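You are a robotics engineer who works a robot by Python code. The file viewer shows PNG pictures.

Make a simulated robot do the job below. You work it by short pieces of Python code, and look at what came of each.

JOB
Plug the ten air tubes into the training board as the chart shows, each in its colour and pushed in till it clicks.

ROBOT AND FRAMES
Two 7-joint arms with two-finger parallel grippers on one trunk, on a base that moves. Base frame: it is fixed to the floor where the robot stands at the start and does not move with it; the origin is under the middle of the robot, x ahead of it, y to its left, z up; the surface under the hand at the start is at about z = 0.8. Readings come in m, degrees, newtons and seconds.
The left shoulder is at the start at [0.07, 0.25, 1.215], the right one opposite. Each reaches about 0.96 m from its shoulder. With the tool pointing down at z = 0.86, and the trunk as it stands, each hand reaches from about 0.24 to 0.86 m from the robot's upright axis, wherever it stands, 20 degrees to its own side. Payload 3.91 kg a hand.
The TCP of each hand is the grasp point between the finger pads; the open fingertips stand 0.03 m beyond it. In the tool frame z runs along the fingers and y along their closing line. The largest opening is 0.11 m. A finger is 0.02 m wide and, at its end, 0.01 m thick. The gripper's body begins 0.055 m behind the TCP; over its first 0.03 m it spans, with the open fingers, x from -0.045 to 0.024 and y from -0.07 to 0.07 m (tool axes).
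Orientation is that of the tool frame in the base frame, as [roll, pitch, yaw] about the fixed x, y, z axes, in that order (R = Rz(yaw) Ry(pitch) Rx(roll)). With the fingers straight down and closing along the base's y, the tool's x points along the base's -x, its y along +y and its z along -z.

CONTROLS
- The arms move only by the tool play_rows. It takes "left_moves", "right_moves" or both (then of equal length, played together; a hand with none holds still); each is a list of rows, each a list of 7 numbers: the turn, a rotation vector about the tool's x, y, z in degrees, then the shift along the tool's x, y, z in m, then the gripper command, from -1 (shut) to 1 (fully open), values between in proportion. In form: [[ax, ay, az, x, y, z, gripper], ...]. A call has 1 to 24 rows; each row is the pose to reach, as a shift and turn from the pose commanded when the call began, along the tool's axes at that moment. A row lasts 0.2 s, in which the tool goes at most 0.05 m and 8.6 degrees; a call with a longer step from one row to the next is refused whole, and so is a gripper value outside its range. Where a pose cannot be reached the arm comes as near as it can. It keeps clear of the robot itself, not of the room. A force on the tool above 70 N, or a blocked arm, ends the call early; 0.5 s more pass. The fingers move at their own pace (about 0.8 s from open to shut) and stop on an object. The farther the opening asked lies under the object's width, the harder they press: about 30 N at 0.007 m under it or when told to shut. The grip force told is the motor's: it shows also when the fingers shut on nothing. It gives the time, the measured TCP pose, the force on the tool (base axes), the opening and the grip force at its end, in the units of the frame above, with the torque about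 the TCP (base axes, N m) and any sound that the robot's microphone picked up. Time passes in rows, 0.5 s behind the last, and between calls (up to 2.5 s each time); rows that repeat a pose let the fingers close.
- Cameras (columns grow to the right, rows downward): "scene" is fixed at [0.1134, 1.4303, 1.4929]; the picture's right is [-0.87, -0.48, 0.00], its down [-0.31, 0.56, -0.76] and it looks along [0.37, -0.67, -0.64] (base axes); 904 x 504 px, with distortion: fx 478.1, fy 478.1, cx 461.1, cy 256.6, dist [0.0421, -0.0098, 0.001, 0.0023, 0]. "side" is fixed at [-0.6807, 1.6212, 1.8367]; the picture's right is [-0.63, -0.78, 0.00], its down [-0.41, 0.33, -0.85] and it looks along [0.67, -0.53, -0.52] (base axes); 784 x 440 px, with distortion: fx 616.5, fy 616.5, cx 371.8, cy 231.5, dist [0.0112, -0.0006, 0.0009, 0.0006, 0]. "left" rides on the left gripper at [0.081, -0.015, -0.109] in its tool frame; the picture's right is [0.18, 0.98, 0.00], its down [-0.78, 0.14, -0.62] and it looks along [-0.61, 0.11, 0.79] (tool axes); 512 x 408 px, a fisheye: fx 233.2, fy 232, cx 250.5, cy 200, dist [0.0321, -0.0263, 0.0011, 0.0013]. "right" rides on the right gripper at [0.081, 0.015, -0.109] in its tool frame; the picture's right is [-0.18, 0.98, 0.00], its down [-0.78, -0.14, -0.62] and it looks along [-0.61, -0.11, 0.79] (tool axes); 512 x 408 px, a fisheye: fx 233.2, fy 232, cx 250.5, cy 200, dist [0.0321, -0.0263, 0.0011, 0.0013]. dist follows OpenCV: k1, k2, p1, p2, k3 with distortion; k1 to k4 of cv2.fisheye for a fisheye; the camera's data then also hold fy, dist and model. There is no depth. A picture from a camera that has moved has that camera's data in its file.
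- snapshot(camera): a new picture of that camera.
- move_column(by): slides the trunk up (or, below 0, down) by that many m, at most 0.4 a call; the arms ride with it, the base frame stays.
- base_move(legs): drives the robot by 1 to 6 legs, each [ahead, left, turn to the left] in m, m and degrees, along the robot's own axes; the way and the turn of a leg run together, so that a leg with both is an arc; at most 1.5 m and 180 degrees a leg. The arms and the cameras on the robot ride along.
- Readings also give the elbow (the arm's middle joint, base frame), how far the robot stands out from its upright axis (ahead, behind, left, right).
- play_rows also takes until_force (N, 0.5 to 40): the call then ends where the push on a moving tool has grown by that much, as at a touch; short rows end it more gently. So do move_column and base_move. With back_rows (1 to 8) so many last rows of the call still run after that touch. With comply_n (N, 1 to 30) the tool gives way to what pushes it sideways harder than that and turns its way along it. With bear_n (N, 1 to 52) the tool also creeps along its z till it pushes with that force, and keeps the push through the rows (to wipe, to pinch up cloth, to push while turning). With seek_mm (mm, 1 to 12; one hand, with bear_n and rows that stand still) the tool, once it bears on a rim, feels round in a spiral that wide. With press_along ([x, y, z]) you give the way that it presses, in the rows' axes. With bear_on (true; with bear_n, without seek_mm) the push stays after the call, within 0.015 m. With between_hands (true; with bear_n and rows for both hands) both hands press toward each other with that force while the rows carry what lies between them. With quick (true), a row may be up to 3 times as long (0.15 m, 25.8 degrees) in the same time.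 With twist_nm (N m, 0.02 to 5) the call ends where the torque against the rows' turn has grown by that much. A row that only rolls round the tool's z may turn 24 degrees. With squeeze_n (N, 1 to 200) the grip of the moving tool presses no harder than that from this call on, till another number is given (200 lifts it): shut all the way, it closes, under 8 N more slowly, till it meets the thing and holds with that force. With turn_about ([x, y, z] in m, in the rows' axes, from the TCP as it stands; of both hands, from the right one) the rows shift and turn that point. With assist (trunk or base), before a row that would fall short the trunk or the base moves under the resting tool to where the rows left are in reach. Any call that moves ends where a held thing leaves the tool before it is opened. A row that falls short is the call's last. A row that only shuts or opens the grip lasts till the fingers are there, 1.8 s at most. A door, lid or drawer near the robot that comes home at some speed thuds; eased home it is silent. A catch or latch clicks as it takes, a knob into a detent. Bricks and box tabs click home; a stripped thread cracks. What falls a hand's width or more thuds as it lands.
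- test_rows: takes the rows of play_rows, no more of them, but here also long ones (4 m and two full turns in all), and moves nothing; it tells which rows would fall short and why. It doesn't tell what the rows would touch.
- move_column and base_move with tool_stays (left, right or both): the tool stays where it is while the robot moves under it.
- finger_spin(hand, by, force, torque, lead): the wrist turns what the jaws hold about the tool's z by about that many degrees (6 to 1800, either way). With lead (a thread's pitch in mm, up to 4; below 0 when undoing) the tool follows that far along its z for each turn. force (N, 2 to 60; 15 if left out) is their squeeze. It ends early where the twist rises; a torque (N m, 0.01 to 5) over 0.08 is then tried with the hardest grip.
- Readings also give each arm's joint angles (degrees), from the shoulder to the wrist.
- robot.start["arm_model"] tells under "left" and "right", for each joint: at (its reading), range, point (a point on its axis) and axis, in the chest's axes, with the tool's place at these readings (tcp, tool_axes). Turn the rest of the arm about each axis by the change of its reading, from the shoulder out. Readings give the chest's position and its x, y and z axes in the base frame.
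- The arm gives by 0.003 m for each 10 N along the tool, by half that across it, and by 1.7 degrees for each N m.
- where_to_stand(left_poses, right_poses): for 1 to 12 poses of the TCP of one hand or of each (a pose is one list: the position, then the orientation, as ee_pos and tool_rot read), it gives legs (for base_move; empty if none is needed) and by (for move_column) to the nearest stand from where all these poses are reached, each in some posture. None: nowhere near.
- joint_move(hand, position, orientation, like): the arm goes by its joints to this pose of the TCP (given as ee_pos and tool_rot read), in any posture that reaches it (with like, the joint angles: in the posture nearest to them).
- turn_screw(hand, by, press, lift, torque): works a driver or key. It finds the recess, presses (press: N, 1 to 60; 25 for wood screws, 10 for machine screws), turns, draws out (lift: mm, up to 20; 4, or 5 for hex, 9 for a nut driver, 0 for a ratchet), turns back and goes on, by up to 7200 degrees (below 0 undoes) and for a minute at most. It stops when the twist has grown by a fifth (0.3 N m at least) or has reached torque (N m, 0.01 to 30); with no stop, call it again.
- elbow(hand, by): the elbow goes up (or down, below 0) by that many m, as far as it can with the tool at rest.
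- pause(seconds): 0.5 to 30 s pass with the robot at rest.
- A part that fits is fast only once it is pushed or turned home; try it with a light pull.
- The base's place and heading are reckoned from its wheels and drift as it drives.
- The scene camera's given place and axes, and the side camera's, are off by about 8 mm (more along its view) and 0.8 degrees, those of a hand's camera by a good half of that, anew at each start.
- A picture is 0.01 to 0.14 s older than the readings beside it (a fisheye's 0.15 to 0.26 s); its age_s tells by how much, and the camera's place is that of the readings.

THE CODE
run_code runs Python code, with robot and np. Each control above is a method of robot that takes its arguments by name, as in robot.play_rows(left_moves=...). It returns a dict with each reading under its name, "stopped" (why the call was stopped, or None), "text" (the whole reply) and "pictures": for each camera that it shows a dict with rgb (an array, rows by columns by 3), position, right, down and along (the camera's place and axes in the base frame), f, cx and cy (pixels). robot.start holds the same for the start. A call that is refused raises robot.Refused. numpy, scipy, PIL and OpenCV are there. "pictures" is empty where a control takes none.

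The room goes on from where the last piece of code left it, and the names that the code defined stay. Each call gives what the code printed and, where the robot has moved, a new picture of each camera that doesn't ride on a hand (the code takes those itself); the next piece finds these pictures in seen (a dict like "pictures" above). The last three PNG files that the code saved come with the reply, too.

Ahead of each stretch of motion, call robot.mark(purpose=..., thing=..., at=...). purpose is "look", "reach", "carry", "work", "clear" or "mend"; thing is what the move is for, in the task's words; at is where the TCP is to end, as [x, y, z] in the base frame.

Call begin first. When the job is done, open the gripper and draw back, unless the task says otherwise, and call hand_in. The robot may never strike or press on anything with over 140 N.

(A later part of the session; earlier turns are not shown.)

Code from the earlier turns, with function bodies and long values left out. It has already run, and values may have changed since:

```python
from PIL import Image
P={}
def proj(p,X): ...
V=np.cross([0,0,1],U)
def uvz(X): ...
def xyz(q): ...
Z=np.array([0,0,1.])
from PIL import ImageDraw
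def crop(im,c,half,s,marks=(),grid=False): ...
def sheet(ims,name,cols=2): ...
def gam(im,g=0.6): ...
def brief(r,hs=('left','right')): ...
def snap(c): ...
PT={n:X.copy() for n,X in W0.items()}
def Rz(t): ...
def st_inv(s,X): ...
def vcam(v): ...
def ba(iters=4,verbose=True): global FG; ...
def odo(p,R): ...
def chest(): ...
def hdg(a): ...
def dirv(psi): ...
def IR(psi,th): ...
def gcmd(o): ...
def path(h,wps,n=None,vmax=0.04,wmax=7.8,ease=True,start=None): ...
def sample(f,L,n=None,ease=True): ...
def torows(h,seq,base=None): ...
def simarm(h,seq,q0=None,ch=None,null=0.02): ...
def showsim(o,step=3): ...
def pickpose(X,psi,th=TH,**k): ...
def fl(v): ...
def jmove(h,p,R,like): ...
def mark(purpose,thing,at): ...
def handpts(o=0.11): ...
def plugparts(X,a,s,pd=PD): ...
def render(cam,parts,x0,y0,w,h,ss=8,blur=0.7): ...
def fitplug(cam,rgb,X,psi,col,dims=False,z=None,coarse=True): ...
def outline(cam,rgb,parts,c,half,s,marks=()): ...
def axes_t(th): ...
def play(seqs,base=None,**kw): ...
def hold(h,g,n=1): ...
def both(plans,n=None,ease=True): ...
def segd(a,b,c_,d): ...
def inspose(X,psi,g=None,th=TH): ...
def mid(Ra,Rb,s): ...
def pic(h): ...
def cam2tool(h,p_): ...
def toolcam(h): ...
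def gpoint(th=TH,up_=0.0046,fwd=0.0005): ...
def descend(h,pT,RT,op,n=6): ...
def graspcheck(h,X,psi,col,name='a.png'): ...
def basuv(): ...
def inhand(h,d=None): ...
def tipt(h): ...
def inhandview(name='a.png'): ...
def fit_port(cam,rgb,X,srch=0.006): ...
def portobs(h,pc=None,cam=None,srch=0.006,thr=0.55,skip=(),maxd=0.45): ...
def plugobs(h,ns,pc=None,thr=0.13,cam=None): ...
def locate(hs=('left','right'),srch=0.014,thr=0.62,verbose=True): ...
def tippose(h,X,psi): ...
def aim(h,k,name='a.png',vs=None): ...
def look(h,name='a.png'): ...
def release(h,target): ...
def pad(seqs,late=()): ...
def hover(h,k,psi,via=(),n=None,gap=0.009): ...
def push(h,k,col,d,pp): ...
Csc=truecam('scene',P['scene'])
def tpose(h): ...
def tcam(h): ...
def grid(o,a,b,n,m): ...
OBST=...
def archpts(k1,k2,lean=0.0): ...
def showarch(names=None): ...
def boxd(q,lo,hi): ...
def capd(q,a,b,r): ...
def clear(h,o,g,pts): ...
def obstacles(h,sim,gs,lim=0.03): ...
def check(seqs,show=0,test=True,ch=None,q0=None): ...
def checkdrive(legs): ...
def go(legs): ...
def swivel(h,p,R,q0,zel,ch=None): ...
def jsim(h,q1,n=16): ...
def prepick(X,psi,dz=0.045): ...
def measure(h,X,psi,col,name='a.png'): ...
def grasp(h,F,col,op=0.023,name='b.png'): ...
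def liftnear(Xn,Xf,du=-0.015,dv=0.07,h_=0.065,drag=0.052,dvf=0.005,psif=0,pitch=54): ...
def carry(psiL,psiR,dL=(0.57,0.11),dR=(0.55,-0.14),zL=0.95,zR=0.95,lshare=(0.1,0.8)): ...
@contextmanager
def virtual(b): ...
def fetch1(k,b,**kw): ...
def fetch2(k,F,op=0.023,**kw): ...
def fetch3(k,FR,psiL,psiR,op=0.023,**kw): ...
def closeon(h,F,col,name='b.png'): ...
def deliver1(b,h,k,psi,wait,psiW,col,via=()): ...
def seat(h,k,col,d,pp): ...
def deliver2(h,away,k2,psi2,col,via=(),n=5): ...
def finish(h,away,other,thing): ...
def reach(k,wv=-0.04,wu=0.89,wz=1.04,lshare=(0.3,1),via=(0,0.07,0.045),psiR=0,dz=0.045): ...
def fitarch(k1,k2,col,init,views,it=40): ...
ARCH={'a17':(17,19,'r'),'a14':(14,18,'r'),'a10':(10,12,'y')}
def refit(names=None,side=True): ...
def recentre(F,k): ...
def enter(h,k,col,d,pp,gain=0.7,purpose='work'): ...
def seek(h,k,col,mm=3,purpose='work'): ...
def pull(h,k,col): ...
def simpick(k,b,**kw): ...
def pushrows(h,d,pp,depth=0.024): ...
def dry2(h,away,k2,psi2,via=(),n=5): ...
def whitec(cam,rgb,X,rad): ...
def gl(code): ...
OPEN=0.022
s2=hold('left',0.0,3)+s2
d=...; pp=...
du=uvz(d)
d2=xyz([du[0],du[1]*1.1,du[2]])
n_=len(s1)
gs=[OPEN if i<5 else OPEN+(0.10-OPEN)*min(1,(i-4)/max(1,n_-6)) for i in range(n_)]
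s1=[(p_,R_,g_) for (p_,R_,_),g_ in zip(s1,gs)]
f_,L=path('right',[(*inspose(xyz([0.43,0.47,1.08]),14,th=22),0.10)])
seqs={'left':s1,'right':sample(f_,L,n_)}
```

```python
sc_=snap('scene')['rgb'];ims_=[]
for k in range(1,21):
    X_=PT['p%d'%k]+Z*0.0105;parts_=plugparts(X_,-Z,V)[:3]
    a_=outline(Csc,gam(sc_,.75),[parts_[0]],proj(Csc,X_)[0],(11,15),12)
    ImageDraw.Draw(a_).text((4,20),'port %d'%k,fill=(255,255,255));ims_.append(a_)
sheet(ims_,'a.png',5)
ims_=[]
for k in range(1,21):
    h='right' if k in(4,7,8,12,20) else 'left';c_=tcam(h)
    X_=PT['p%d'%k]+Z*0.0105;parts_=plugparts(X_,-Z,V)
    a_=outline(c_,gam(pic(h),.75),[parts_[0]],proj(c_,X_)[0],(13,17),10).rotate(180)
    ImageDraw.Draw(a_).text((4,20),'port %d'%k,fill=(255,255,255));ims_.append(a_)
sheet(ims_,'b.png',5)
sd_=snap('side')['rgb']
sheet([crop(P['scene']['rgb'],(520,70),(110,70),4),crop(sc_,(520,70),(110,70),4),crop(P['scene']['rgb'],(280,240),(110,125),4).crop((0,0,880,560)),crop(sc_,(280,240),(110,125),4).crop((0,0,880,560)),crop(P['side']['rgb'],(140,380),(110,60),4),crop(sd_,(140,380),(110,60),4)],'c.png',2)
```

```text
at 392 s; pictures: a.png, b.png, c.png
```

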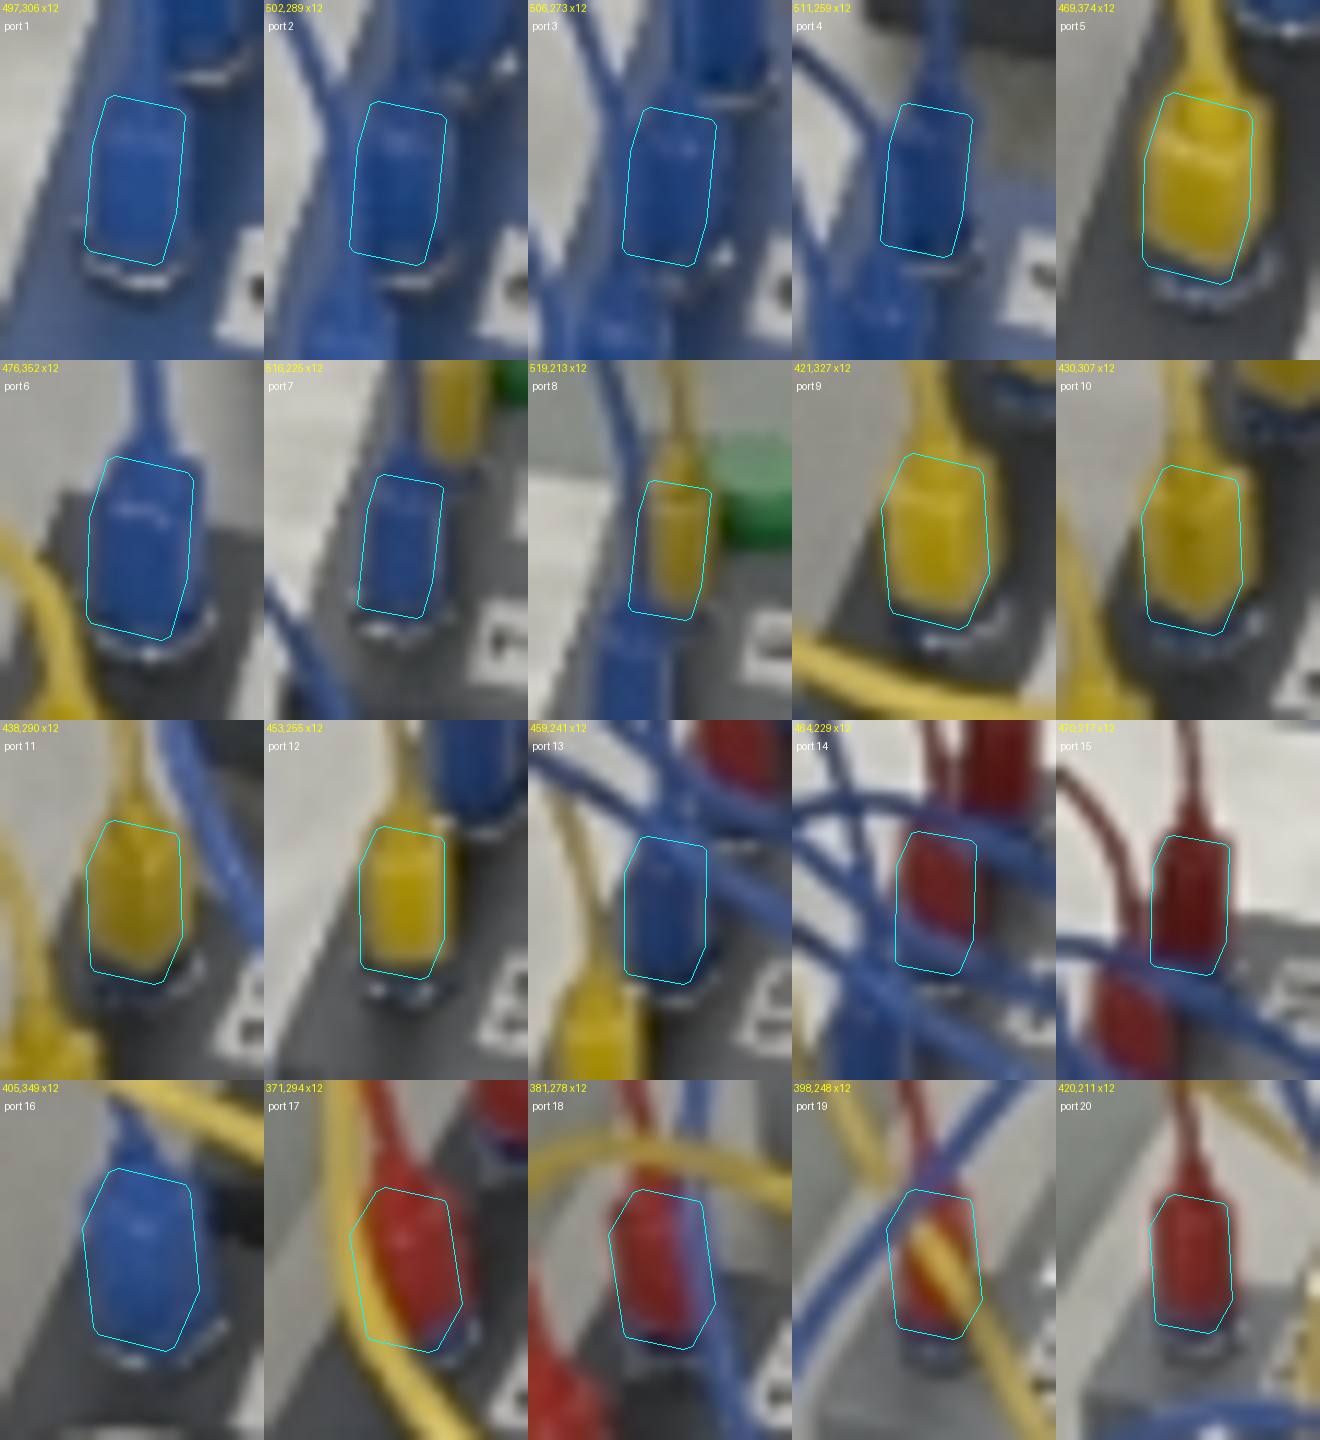

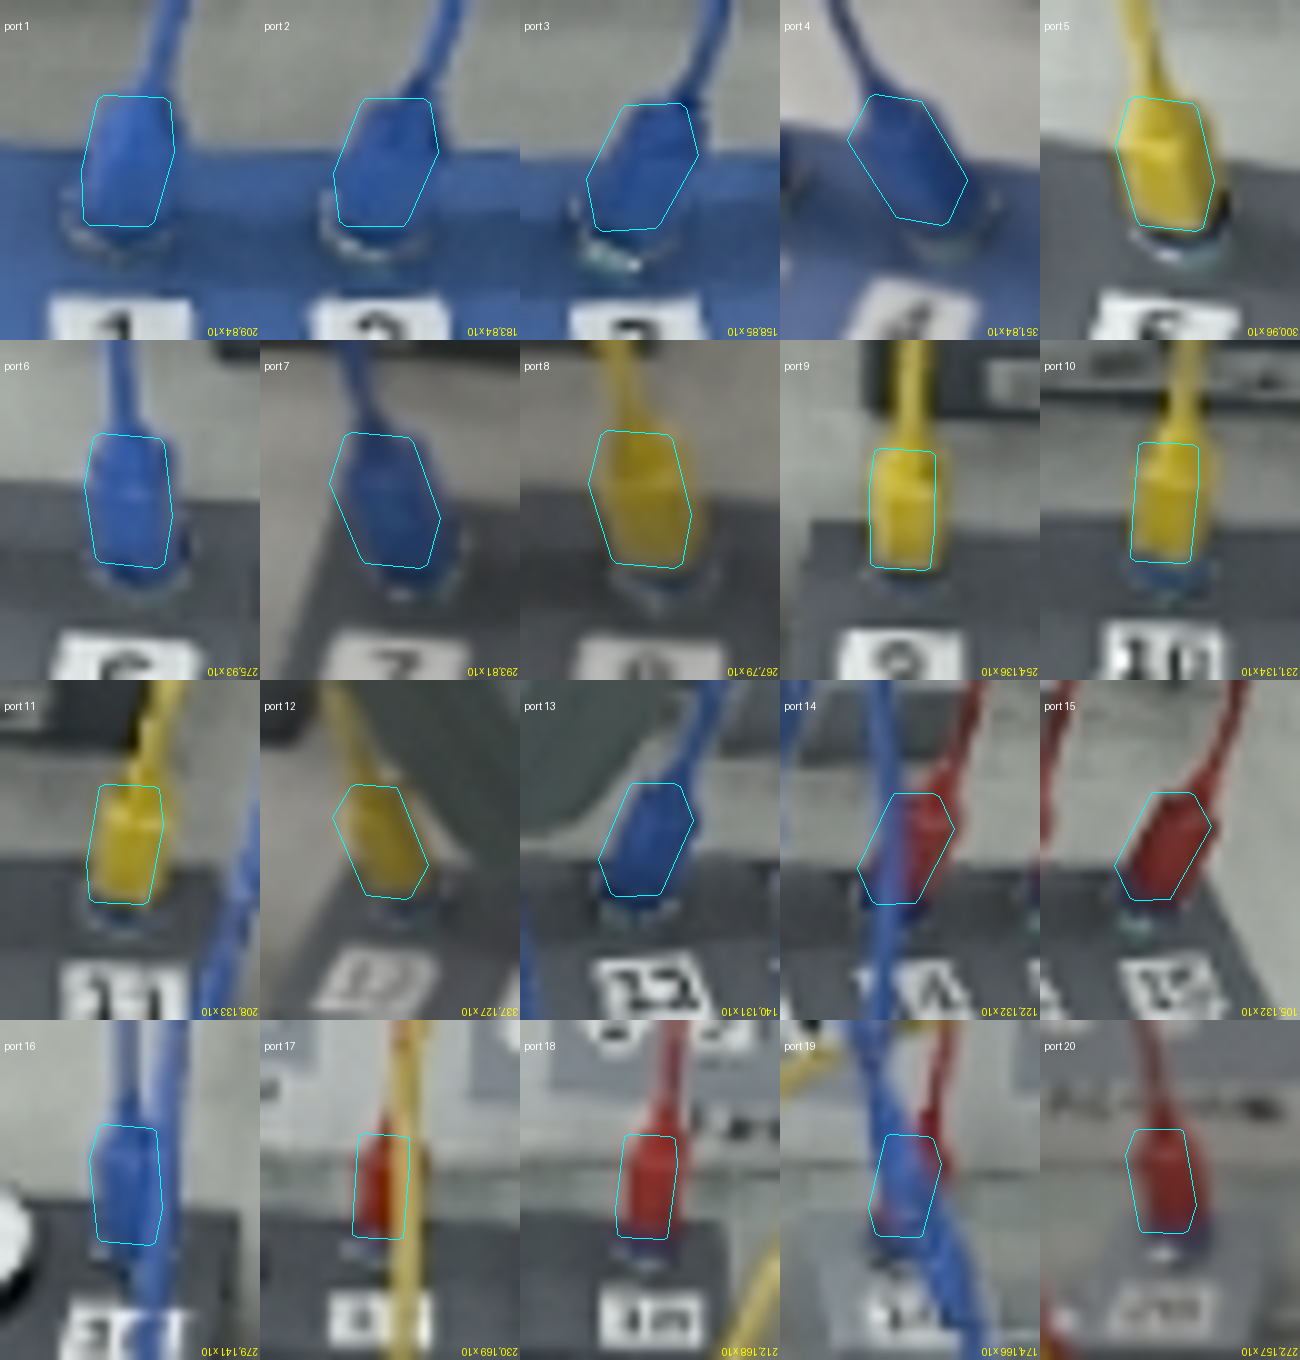

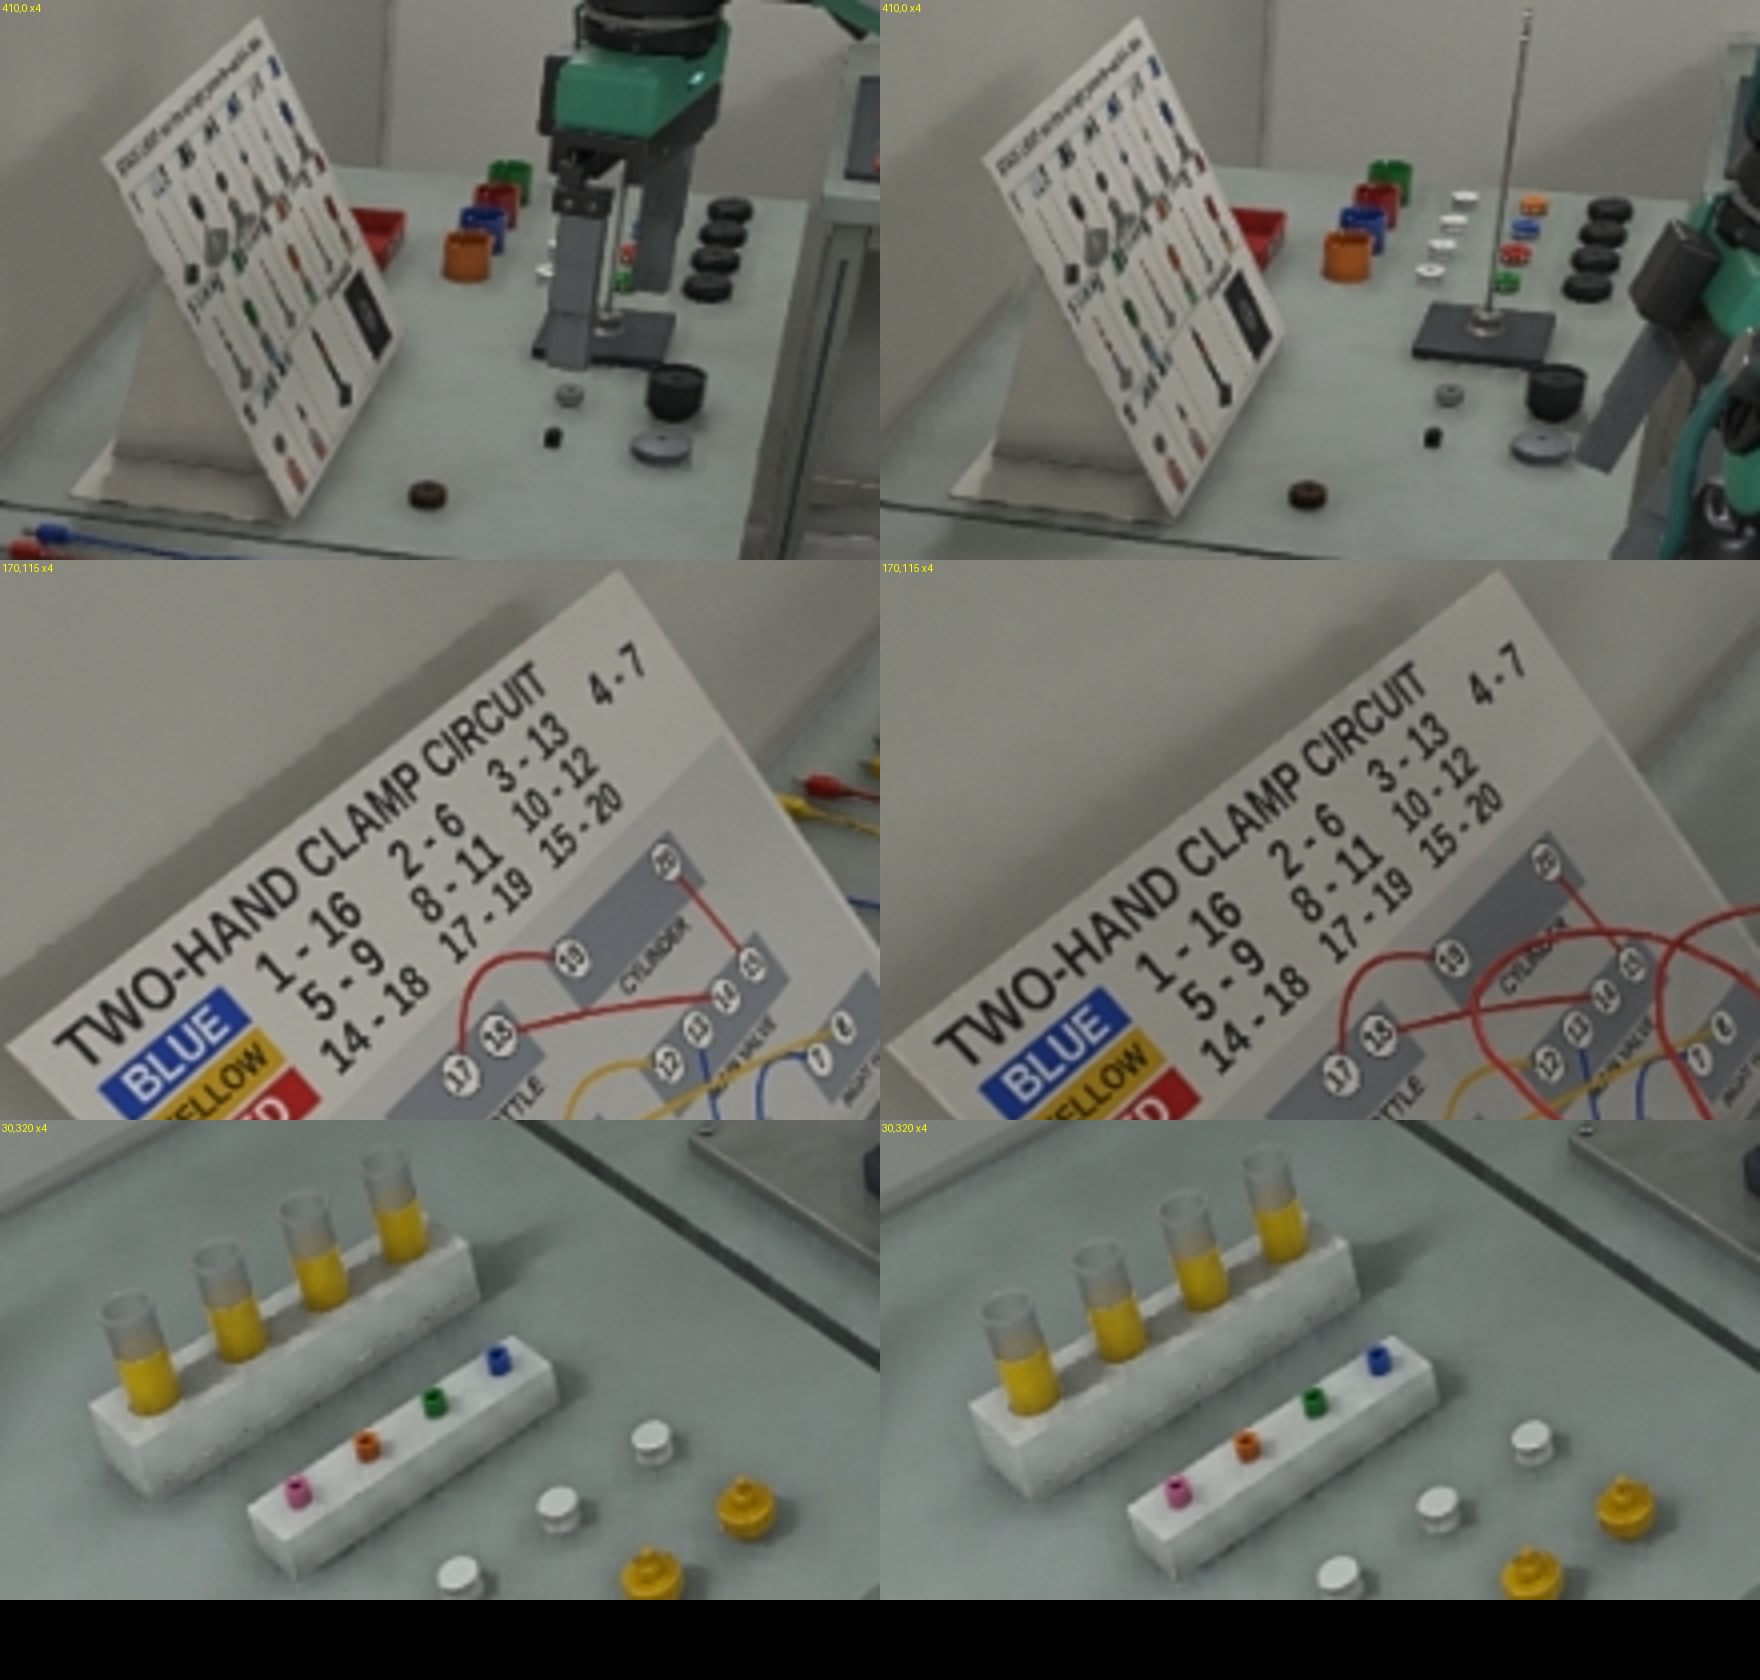

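Request:
hand_in()

```text
Handed in.
```

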